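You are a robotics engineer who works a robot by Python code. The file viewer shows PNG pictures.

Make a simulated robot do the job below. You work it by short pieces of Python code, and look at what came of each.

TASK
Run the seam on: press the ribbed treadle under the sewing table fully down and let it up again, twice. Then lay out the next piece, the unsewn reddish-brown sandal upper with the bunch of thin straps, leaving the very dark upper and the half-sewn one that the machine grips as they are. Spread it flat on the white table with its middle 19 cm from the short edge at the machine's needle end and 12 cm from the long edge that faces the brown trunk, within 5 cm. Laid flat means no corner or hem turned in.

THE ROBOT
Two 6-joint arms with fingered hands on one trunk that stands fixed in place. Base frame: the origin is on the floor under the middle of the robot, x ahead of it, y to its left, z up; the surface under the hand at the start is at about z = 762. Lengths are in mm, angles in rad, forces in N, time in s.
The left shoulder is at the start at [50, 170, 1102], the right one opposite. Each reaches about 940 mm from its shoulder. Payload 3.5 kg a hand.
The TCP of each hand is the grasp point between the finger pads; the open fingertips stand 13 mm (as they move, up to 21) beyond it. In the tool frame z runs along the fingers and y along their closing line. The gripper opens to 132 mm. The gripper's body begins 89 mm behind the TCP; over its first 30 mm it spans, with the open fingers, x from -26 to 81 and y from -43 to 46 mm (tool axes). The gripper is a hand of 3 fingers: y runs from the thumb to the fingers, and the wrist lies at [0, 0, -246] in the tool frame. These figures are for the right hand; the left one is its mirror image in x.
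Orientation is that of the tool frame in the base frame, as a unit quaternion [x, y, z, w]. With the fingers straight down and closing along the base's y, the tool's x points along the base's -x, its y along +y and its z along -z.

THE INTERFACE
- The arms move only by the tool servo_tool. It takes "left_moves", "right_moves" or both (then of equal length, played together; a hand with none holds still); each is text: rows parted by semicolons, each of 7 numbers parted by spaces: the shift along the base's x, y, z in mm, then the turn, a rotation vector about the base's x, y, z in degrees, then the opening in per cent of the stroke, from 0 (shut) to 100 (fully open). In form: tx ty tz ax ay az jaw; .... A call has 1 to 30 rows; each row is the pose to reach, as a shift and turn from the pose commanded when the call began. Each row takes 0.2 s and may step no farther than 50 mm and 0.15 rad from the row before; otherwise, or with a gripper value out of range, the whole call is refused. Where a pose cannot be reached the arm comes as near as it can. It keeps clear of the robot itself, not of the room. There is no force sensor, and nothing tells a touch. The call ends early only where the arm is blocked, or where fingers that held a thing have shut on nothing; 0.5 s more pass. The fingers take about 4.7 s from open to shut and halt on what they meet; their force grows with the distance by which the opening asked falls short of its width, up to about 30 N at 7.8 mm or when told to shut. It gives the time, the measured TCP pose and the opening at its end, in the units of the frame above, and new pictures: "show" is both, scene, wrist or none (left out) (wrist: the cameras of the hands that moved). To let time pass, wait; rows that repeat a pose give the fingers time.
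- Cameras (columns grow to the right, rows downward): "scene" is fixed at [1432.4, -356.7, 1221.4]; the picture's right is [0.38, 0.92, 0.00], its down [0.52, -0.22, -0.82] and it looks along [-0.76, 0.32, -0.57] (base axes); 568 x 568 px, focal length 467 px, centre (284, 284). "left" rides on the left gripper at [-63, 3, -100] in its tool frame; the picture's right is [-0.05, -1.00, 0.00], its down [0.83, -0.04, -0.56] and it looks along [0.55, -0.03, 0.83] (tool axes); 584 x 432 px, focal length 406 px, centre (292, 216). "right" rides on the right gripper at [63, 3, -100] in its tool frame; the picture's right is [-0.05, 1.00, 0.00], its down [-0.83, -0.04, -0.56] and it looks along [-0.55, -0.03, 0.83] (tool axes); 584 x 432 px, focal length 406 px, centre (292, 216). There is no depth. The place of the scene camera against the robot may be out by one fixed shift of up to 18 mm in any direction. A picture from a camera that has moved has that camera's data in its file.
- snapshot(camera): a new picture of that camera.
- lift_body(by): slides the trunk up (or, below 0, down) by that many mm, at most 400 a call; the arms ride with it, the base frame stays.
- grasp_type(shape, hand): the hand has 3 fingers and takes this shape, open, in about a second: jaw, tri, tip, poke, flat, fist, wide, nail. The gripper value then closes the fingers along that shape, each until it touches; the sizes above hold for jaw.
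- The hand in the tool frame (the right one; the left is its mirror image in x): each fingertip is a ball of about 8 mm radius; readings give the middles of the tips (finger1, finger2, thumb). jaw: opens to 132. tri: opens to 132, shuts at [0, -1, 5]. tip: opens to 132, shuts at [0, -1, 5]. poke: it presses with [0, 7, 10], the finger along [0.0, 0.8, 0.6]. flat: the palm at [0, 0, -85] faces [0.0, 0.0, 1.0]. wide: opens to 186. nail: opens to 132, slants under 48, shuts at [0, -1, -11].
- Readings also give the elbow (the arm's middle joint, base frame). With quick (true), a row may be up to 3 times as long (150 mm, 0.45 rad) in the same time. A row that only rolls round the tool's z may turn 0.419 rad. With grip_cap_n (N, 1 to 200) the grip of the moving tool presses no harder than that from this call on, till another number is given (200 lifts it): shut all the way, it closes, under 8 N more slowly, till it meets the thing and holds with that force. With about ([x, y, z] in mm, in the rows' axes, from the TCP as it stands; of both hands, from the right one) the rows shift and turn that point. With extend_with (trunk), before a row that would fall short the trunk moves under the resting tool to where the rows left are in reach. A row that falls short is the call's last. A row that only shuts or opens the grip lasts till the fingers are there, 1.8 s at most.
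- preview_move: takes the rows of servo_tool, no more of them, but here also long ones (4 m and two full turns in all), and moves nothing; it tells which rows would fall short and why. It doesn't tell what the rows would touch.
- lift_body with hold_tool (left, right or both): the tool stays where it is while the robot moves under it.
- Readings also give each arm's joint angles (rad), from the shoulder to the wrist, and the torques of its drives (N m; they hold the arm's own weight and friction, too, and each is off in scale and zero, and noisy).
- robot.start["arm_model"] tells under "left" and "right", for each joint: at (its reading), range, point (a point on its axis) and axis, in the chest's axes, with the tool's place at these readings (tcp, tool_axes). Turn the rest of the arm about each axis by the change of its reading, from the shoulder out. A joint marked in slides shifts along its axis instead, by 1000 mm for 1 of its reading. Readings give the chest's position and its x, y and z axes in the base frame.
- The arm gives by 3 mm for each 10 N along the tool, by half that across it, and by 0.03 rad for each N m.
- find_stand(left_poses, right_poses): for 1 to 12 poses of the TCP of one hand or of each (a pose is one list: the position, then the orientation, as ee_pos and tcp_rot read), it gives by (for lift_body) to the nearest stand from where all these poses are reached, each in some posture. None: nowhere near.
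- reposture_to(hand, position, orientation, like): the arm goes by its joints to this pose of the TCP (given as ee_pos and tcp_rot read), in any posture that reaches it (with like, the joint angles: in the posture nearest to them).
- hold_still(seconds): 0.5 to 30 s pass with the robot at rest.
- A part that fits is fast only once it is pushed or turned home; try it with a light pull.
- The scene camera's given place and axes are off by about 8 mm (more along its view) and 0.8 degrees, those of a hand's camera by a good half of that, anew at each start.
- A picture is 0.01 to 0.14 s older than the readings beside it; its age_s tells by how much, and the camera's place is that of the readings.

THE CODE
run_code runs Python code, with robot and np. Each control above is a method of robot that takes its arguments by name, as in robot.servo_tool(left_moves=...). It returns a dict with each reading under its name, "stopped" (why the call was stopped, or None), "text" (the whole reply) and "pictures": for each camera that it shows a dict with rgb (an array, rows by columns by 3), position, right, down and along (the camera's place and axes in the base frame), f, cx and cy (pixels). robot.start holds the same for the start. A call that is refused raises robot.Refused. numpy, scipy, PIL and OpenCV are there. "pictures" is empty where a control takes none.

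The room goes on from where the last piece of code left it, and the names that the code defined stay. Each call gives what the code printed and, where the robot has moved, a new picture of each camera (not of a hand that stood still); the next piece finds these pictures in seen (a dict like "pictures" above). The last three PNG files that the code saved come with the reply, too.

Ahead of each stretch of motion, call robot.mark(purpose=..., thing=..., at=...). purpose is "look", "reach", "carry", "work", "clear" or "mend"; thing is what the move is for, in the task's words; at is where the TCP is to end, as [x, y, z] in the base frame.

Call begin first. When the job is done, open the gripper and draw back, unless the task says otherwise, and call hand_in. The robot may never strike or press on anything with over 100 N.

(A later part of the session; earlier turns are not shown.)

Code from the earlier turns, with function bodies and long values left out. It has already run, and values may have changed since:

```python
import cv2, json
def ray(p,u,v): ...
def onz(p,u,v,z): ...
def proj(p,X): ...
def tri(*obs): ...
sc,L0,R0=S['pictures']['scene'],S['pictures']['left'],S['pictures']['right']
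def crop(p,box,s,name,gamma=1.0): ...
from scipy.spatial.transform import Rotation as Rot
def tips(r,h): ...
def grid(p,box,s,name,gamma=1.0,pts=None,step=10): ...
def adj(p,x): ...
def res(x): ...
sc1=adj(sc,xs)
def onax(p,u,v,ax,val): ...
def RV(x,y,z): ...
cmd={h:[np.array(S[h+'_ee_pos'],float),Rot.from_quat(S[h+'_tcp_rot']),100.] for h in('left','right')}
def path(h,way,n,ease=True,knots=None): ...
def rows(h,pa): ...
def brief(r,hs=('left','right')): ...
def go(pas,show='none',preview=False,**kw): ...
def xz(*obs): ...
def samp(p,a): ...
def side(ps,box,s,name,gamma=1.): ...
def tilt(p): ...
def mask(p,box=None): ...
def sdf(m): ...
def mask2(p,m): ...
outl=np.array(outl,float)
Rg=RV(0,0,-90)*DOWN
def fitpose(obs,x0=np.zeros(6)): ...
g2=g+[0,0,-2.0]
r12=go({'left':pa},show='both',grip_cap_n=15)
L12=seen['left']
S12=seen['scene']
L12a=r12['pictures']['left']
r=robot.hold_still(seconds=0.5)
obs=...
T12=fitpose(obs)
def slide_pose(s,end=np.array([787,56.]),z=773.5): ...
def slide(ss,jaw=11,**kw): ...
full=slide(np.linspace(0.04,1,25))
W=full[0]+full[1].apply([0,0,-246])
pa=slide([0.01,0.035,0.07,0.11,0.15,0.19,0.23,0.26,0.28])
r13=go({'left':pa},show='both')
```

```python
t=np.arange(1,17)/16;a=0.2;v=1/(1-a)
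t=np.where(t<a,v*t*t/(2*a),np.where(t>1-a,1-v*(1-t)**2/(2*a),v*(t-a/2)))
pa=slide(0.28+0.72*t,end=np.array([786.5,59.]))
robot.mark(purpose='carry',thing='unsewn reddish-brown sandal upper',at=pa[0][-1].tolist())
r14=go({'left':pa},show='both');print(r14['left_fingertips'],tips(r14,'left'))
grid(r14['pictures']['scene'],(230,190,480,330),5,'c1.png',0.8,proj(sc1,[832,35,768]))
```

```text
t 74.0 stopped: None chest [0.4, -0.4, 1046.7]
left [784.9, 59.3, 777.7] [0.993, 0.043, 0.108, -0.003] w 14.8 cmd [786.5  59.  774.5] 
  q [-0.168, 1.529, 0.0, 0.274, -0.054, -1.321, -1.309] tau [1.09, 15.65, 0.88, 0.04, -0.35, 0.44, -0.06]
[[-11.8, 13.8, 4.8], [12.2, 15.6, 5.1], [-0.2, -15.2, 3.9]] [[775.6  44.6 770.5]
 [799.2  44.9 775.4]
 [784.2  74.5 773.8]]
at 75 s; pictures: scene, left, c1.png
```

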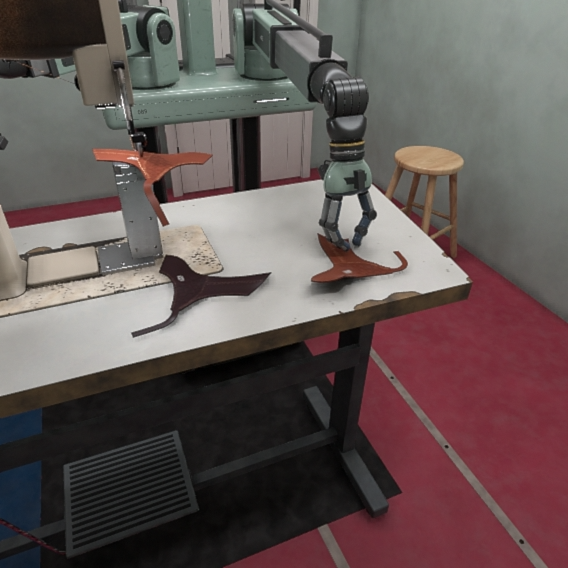

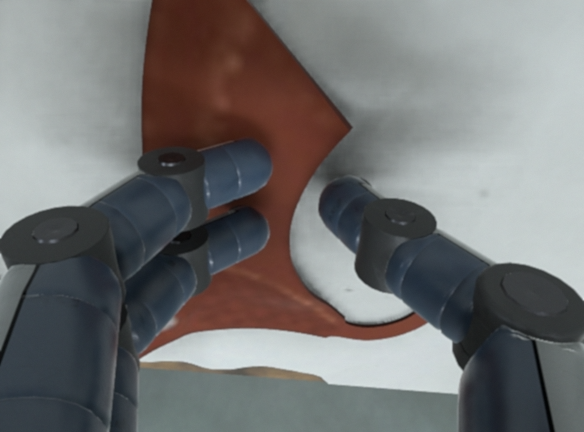

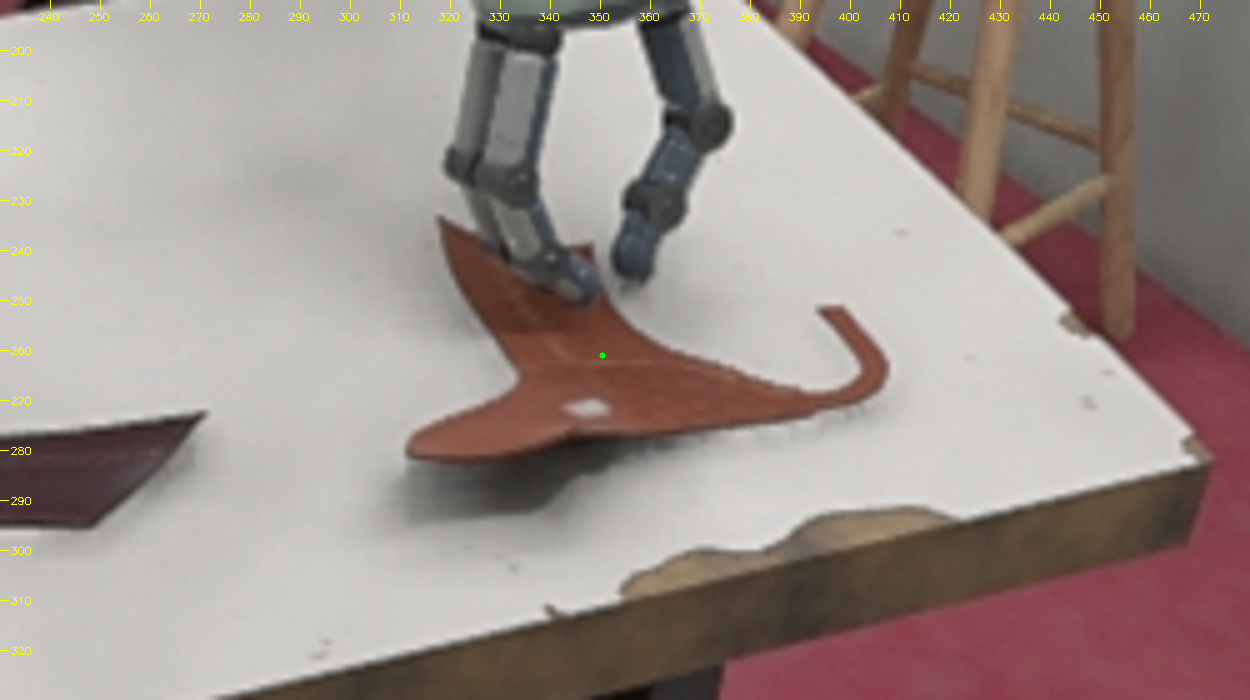

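```python
L14=seen['left']
obs=[('rtip',sc1,(317.7,233)),('rcor',sc1,(348.5,238.5)),('logo',sc1,(347.5,271.5)),('neck',sc1,(393,272.5)),('send',sc1,(393.5,251.5)),('rcor',L14,(352,127)),('neck',L14,(329,337)),('seam',L14,(207,275))]
T14=fitpose(obs,np.array([240,10,0,0,0,-1.5]))
def report(T):
    O=T(outl);c_=T([596.2,30.6,777])[:2]
    a,b=np.array([468,265.]),np.array([954,204.]);n=np.array([(b-a)[1],-(b-a)[0]]);n/=np.linalg.norm(n)
    for nm,q in (('centroid',c_),('bbox',(O.min(0)+O.max(0))[:2]/2),('outline mean',O.mean(0)[:2])):
        print(nm,q,'from short edge %.0f'%((q-a)@n),'from far edge %.0f'%(952-q[0]))
    print(O.min(0),O.max(0))
report(T14)
print('far edge by hand camera',onz(L14,330,384,762),onz(L14,455,393,762))
```

```text
shift [241.6  10.2  -6.1] rot [  5.5 -14.6 -93.5] res [[-0.8, 3.5], [1.3, 0.5], [4.6, -4.6], [2.2, -0.2], [0.6, 3.4], [1.5, 1.8], [3.9, -0.7], [-6.3, -2.7]]
centroid [840.5  32.9] from short edge 184 from far edge 112
bbox [817.6  39.7] from short edge 180 from far edge 134
outline mean [840.5  49.1] from short edge 168 from far edge 112
[731.  -61.8 752.1] [904.2 141.1 807.1]
far edge by hand camera [951.2 105.2 762. ] [952.1 187.  762. ]
at 75 s; pictures: none, as the robot has not moved
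```

```python
p0,Rc,_=cmd['left']
back=np.array([725,65,915.])
P,Rs,J=path('left',[(p0+[-1,0,28],Rc,11),(p0+[-15,1,75],Rc,50),(back,Rc,100)],14)
robot.mark(purpose='clear',thing='unsewn reddish-brown sandal upper',at=back.tolist())
r15=go({'left':(P,Rs,J)},show='both',grip_cap_n=200);print(r15['right_width'],r15['right_fingertips'])
grid(r15['pictures']['scene'],(230,190,480,330),5,'c1.png',0.8,proj(sc1,[832,35,768]))
```

```text
t 78.9 stopped: None chest [0.8, -0.4, 1046.6]
left [725.1, 65.5, 914.7] [0.993, 0.043, 0.109, -0.006] w 131.7 cmd [725.  65. 915.] 
  q [-0.175, 1.742, 0.0, 0.22, -0.058, -1.531, -1.312] tau [0.97, 20.94, 1.02, 4.43, -0.14, 0.22, -0.12]
55.8 [[12.1, -49.6, -70.0], [-11.7, -49.5, -69.4], [0.0, -57.7, 2.8]]
at 80 s; pictures: scene, left, c1.png
```

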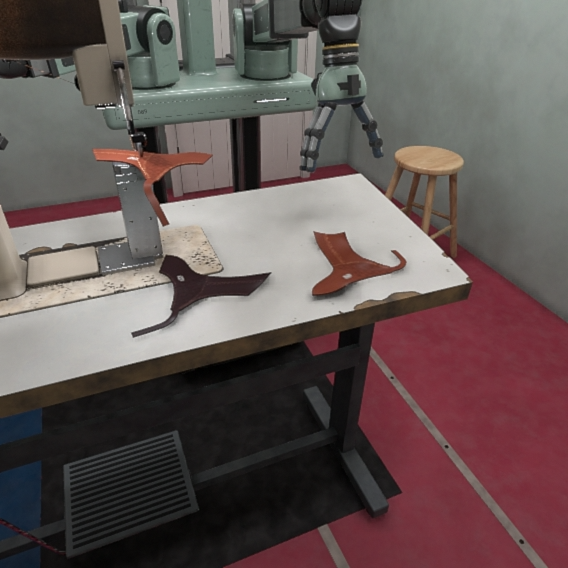

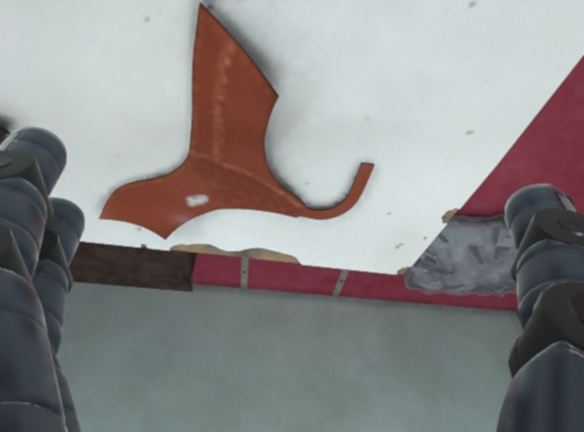

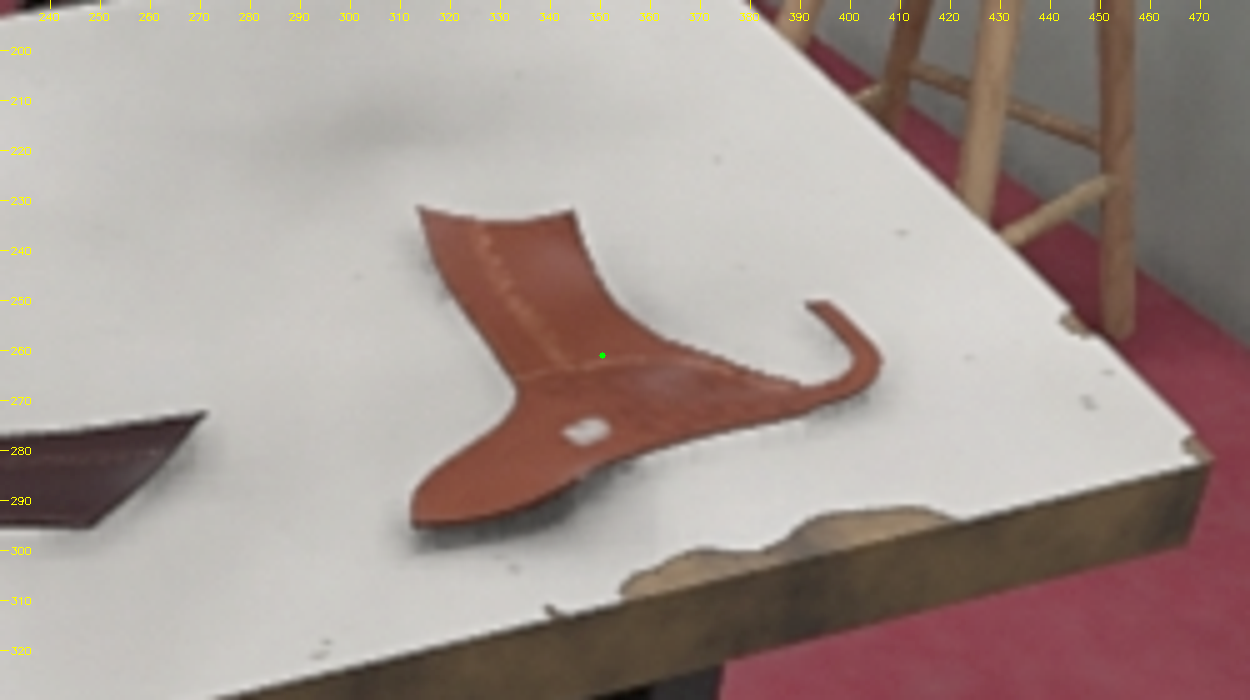

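```python
L15=seen['left']
for n,a,b in [('rtip',(313.3,231),(201,2.5)),('rcor',(345,232),(279,97)),('ltip',(312.5,295),(99,218)),('lcor',(346,285.3),(165.5,239)),('logo',(347.5,276),(196.5,200.5)),('neck',(391.5,272.5),(297,217)),('send',(391.3,250.5),(361,162.5))]:
    print(n,tri((sc1,*a),(L15,*b)))
mm=mask2(L15,mask(L15,(90,0,390,242)))
ct=max(cv2.findContours(mm.astype(np.uint8),cv2.RETR_EXTERNAL,cv2.CHAIN_APPROX_NONE)[0],key=len)[:,0]+0.5
Q=np.array([onz(L15,u,v,769)[:2] for u,v in ct]);M=cv2.moments(Q.astype(np.float32));c_=np.array([M['m10'],M['m01']])/M['m00']
def dist(q,a,b):
    a,b=onz(L15,*a,762)[:2],onz(L15,*b,762)[:2];d=(b-a)/np.linalg.norm(b-a);return abs(d[0]*(q-a)[1]-d[1]*(q-a)[0])
for q in (c_,(Q.min(0)+Q.max(0))/2): print(q,'short %.0f'%dist(q,(583,56),(404,276)),'far %.0f'%dist(q,(82,241),(404,276)))
print('area',M['m00'])
robot.mark(purpose='mend',thing='right hand, its fingers caught on the thumb',at=cmd['right'][0].tolist())
r=robot.grasp_type(shape='wide',hand='right');print(r['stopped'],r['right_width'],r['right_fingertips'])
r=robot.hold_still(seconds=2);print(r['right_width'],r['right_fingertips'])
```

```text
rtip (array([722.8,  15. , 776.5]), [1.3855667185050669, 1.3855667185050682])
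rcor (array([764.2,  60.6, 787.1]), [1.4630245781636355, 1.4630245781636255])
ltip (array([904.3, -72.4, 771.7]), [0.9957220620464555, 0.9957220620464301])
lcor (array([911.3, -17.2, 781.2]), [1.0875602047045827, 1.0875602047044726])
logo (array([873.9,   7.3, 769.5]), [1.167918502832723, 1.1679185028327346])
neck (array([885. ,  88.7, 764.6]), [1.9317708811800893, 1.931770881180068])
send (array([821.8, 127.9, 764.5]), [0.5787139133386493, 0.57871391333861])
[841.8  24.3] short 198 far 111
[826.5  32.6] short 192 far 127
area 12674.675960079316
None 82.0 [[12.7, -52.9, -74.6], [-11.9, -52.9, -73.9], [-0.4, -73.9, -5.0]]
82.0 [[12.7, -52.9, -74.6], [-11.9, -52.9, -73.9], [0.1, -73.2, -4.9]]
at 84 s; pictures: scene, right
```

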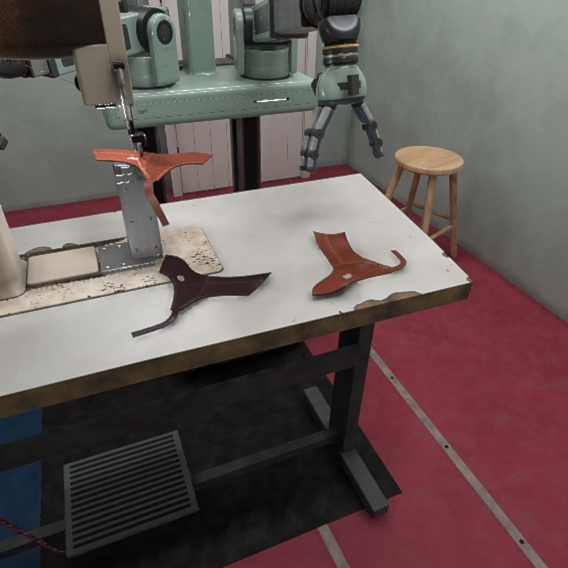

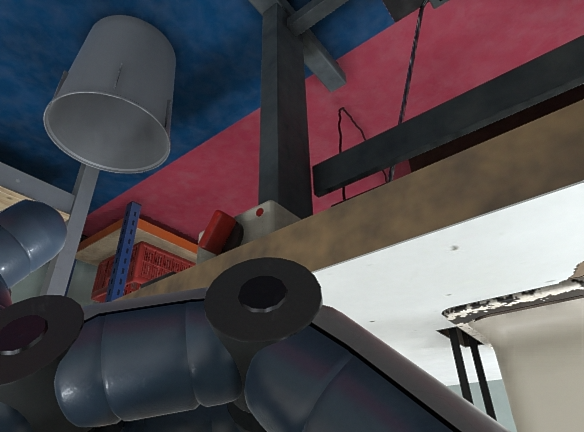

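```python
robot.mark(purpose='mend',thing='right hand, its fingers caught on the thumb',at=cmd['right'][0].tolist())
r=robot.grasp_type(shape='fist',hand='right');print(r['right_width'],r['right_fingertips'])
r=robot.grasp_type(shape='poke',hand='right');print(r['right_width'],r['right_fingertips'])
if min(t[1] for t in r['right_fingertips'][:2])>-20:
    r=robot.grasp_type(shape='jaw',hand='right');print(r['right_width'],r['right_fingertips'])
```

```text
0.0 [[12.7, -33.9, -76.9], [-11.6, -32.7, -78.8], [0.4, 14.4, -15.7]]
0.0 [[12.3, -18.3, -40.3], [-12.0, -17.8, -39.8], [-0.9, 39.6, -30.3]]
0.0 [[11.0, 13.2, 13.2], [-12.6, 12.2, 13.0], [0.4, 27.2, -14.0]]
at 90 s; pictures: scene, right
```

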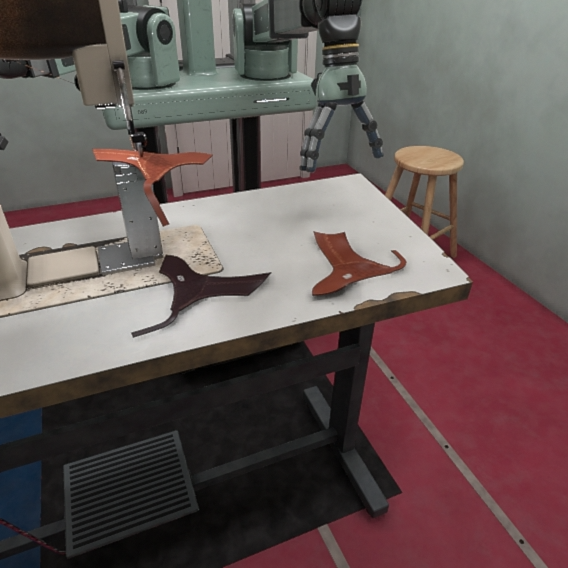

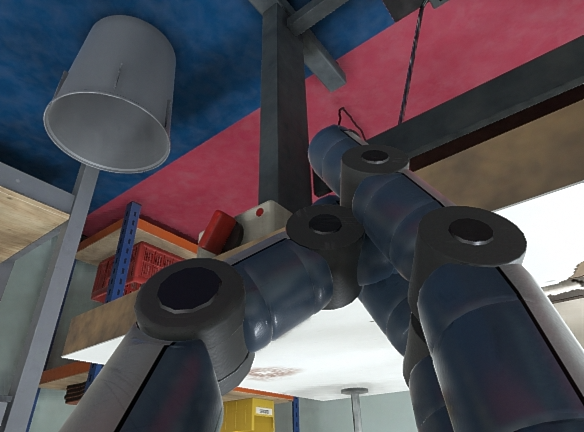

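```python
R16=seen['right']
grid(R16,(220,340,420,410),7,'c1.png',1.6)
print([onz(R16,u,v,762) for u,v in [(247,372),(300,373),(275,367),(275,380),(355,391),(62,358),(300,398)]])
r=robot.hold_still(seconds=3);print(r['right_width'],r['right_fingertips'])
```

```text
[array([ 673.5, -882.6,  762. ]), array([ 723.8, -841.6,  762. ]), array([ 674.9, -840.6,  762. ]), array([ 738.3, -893.2,  762. ]), array([ 901.4, -867.4,  762. ]), array([ 493.5, -962.2,  762. ]), array([ 898. , -971.3,  762. ])]
0.0 [[12.1, 18.4, 9.7], [-12.0, 16.8, 8.0], [-0.4, 37.8, -14.9]]
at 95 s; pictures: scene, c1.png
```

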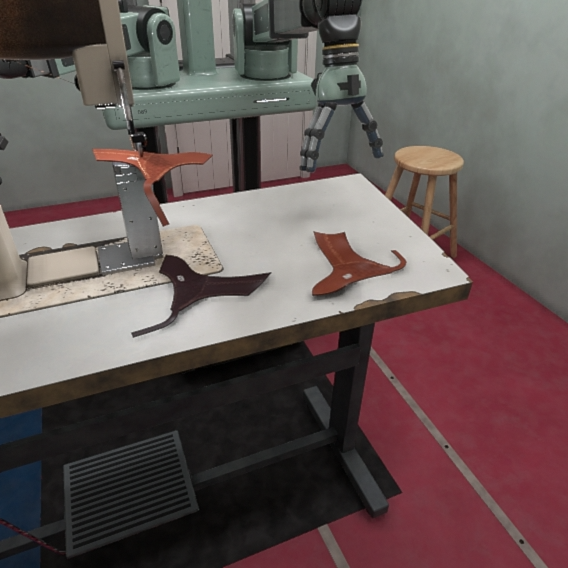

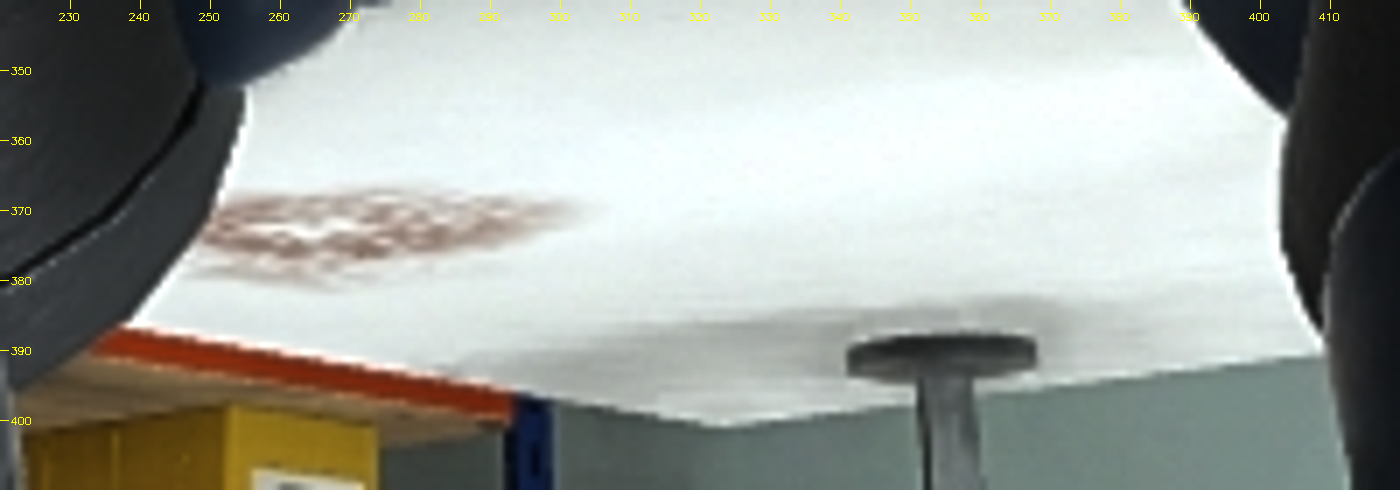

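```python
robot.mark(purpose='mend',thing='right hand, its thumb caught between the fingers',at=cmd['right'][0].tolist())
r=robot.grasp_type(shape='fist',hand='right');print(r['right_width'],r['right_fingertips'])
r=robot.grasp_type(shape='wide',hand='right');print(r['right_width'],r['right_fingertips'])
r=robot.hold_still(seconds=1.5);print(r['right_width'],r['right_fingertips'])
```

```text
0.0 [[11.8, -35.8, -74.1], [-12.5, -35.6, -74.3], [-0.1, 13.0, -3.7]]
58.0 [[13.0, -53.3, -55.9], [-11.6, -52.8, -55.6], [0.2, -67.3, 7.5]]
76.8 [[11.8, -63.0, -58.3], [-12.4, -63.5, -57.6], [-0.3, -67.2, 1.2]]
at 101 s; pictures: scene, right
```

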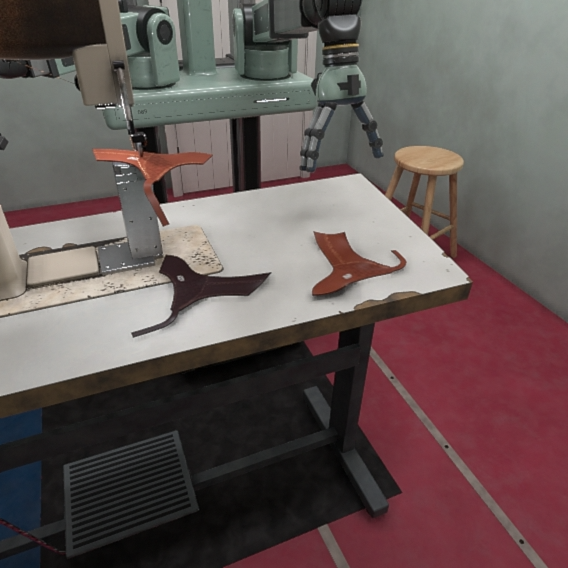

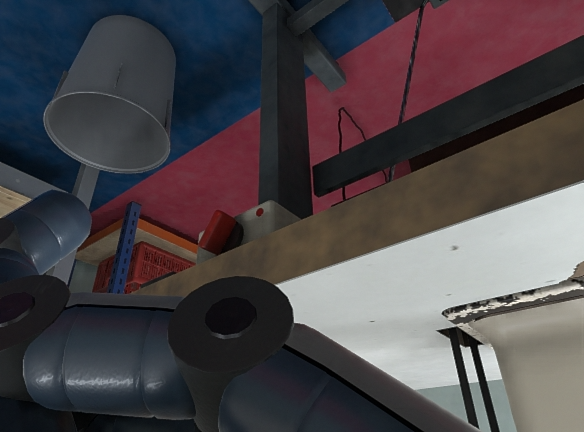

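```python
Sf=seen['scene'];print('treadle tilt',tilt(Sf))
side([sc,Sf],(80,120,480,350),2,'c1.png',0.9)
```

```text
treadle tilt (-0.0, 0.99)
at 101 s; pictures: c1.png
```

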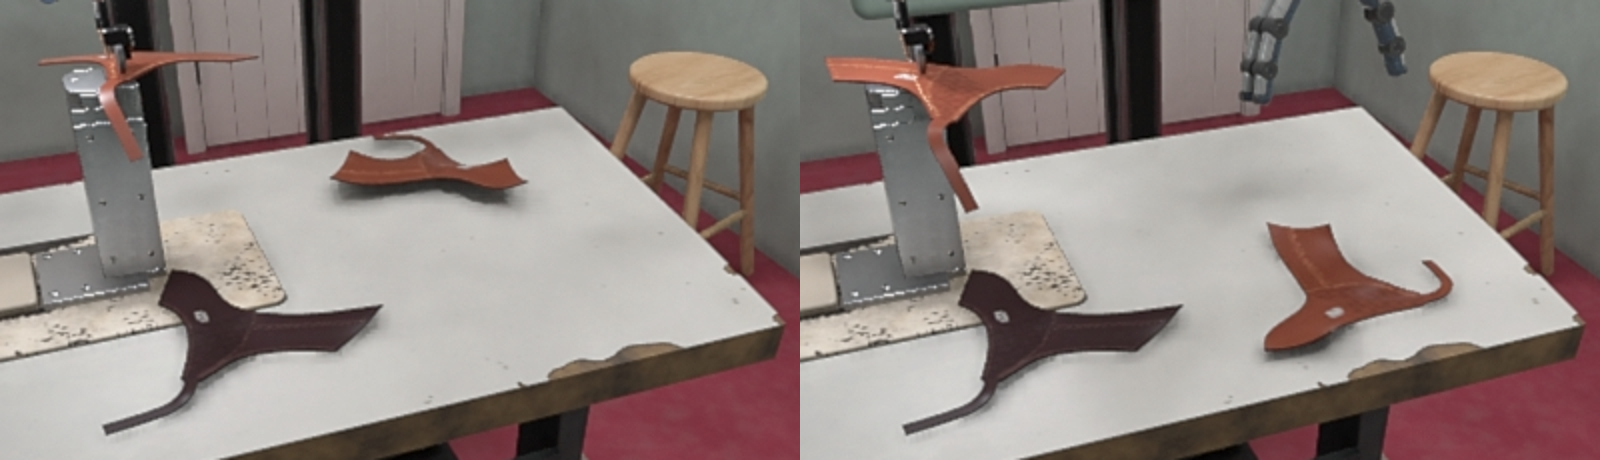

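Request:
hand_in()

```text
Handed in.
```

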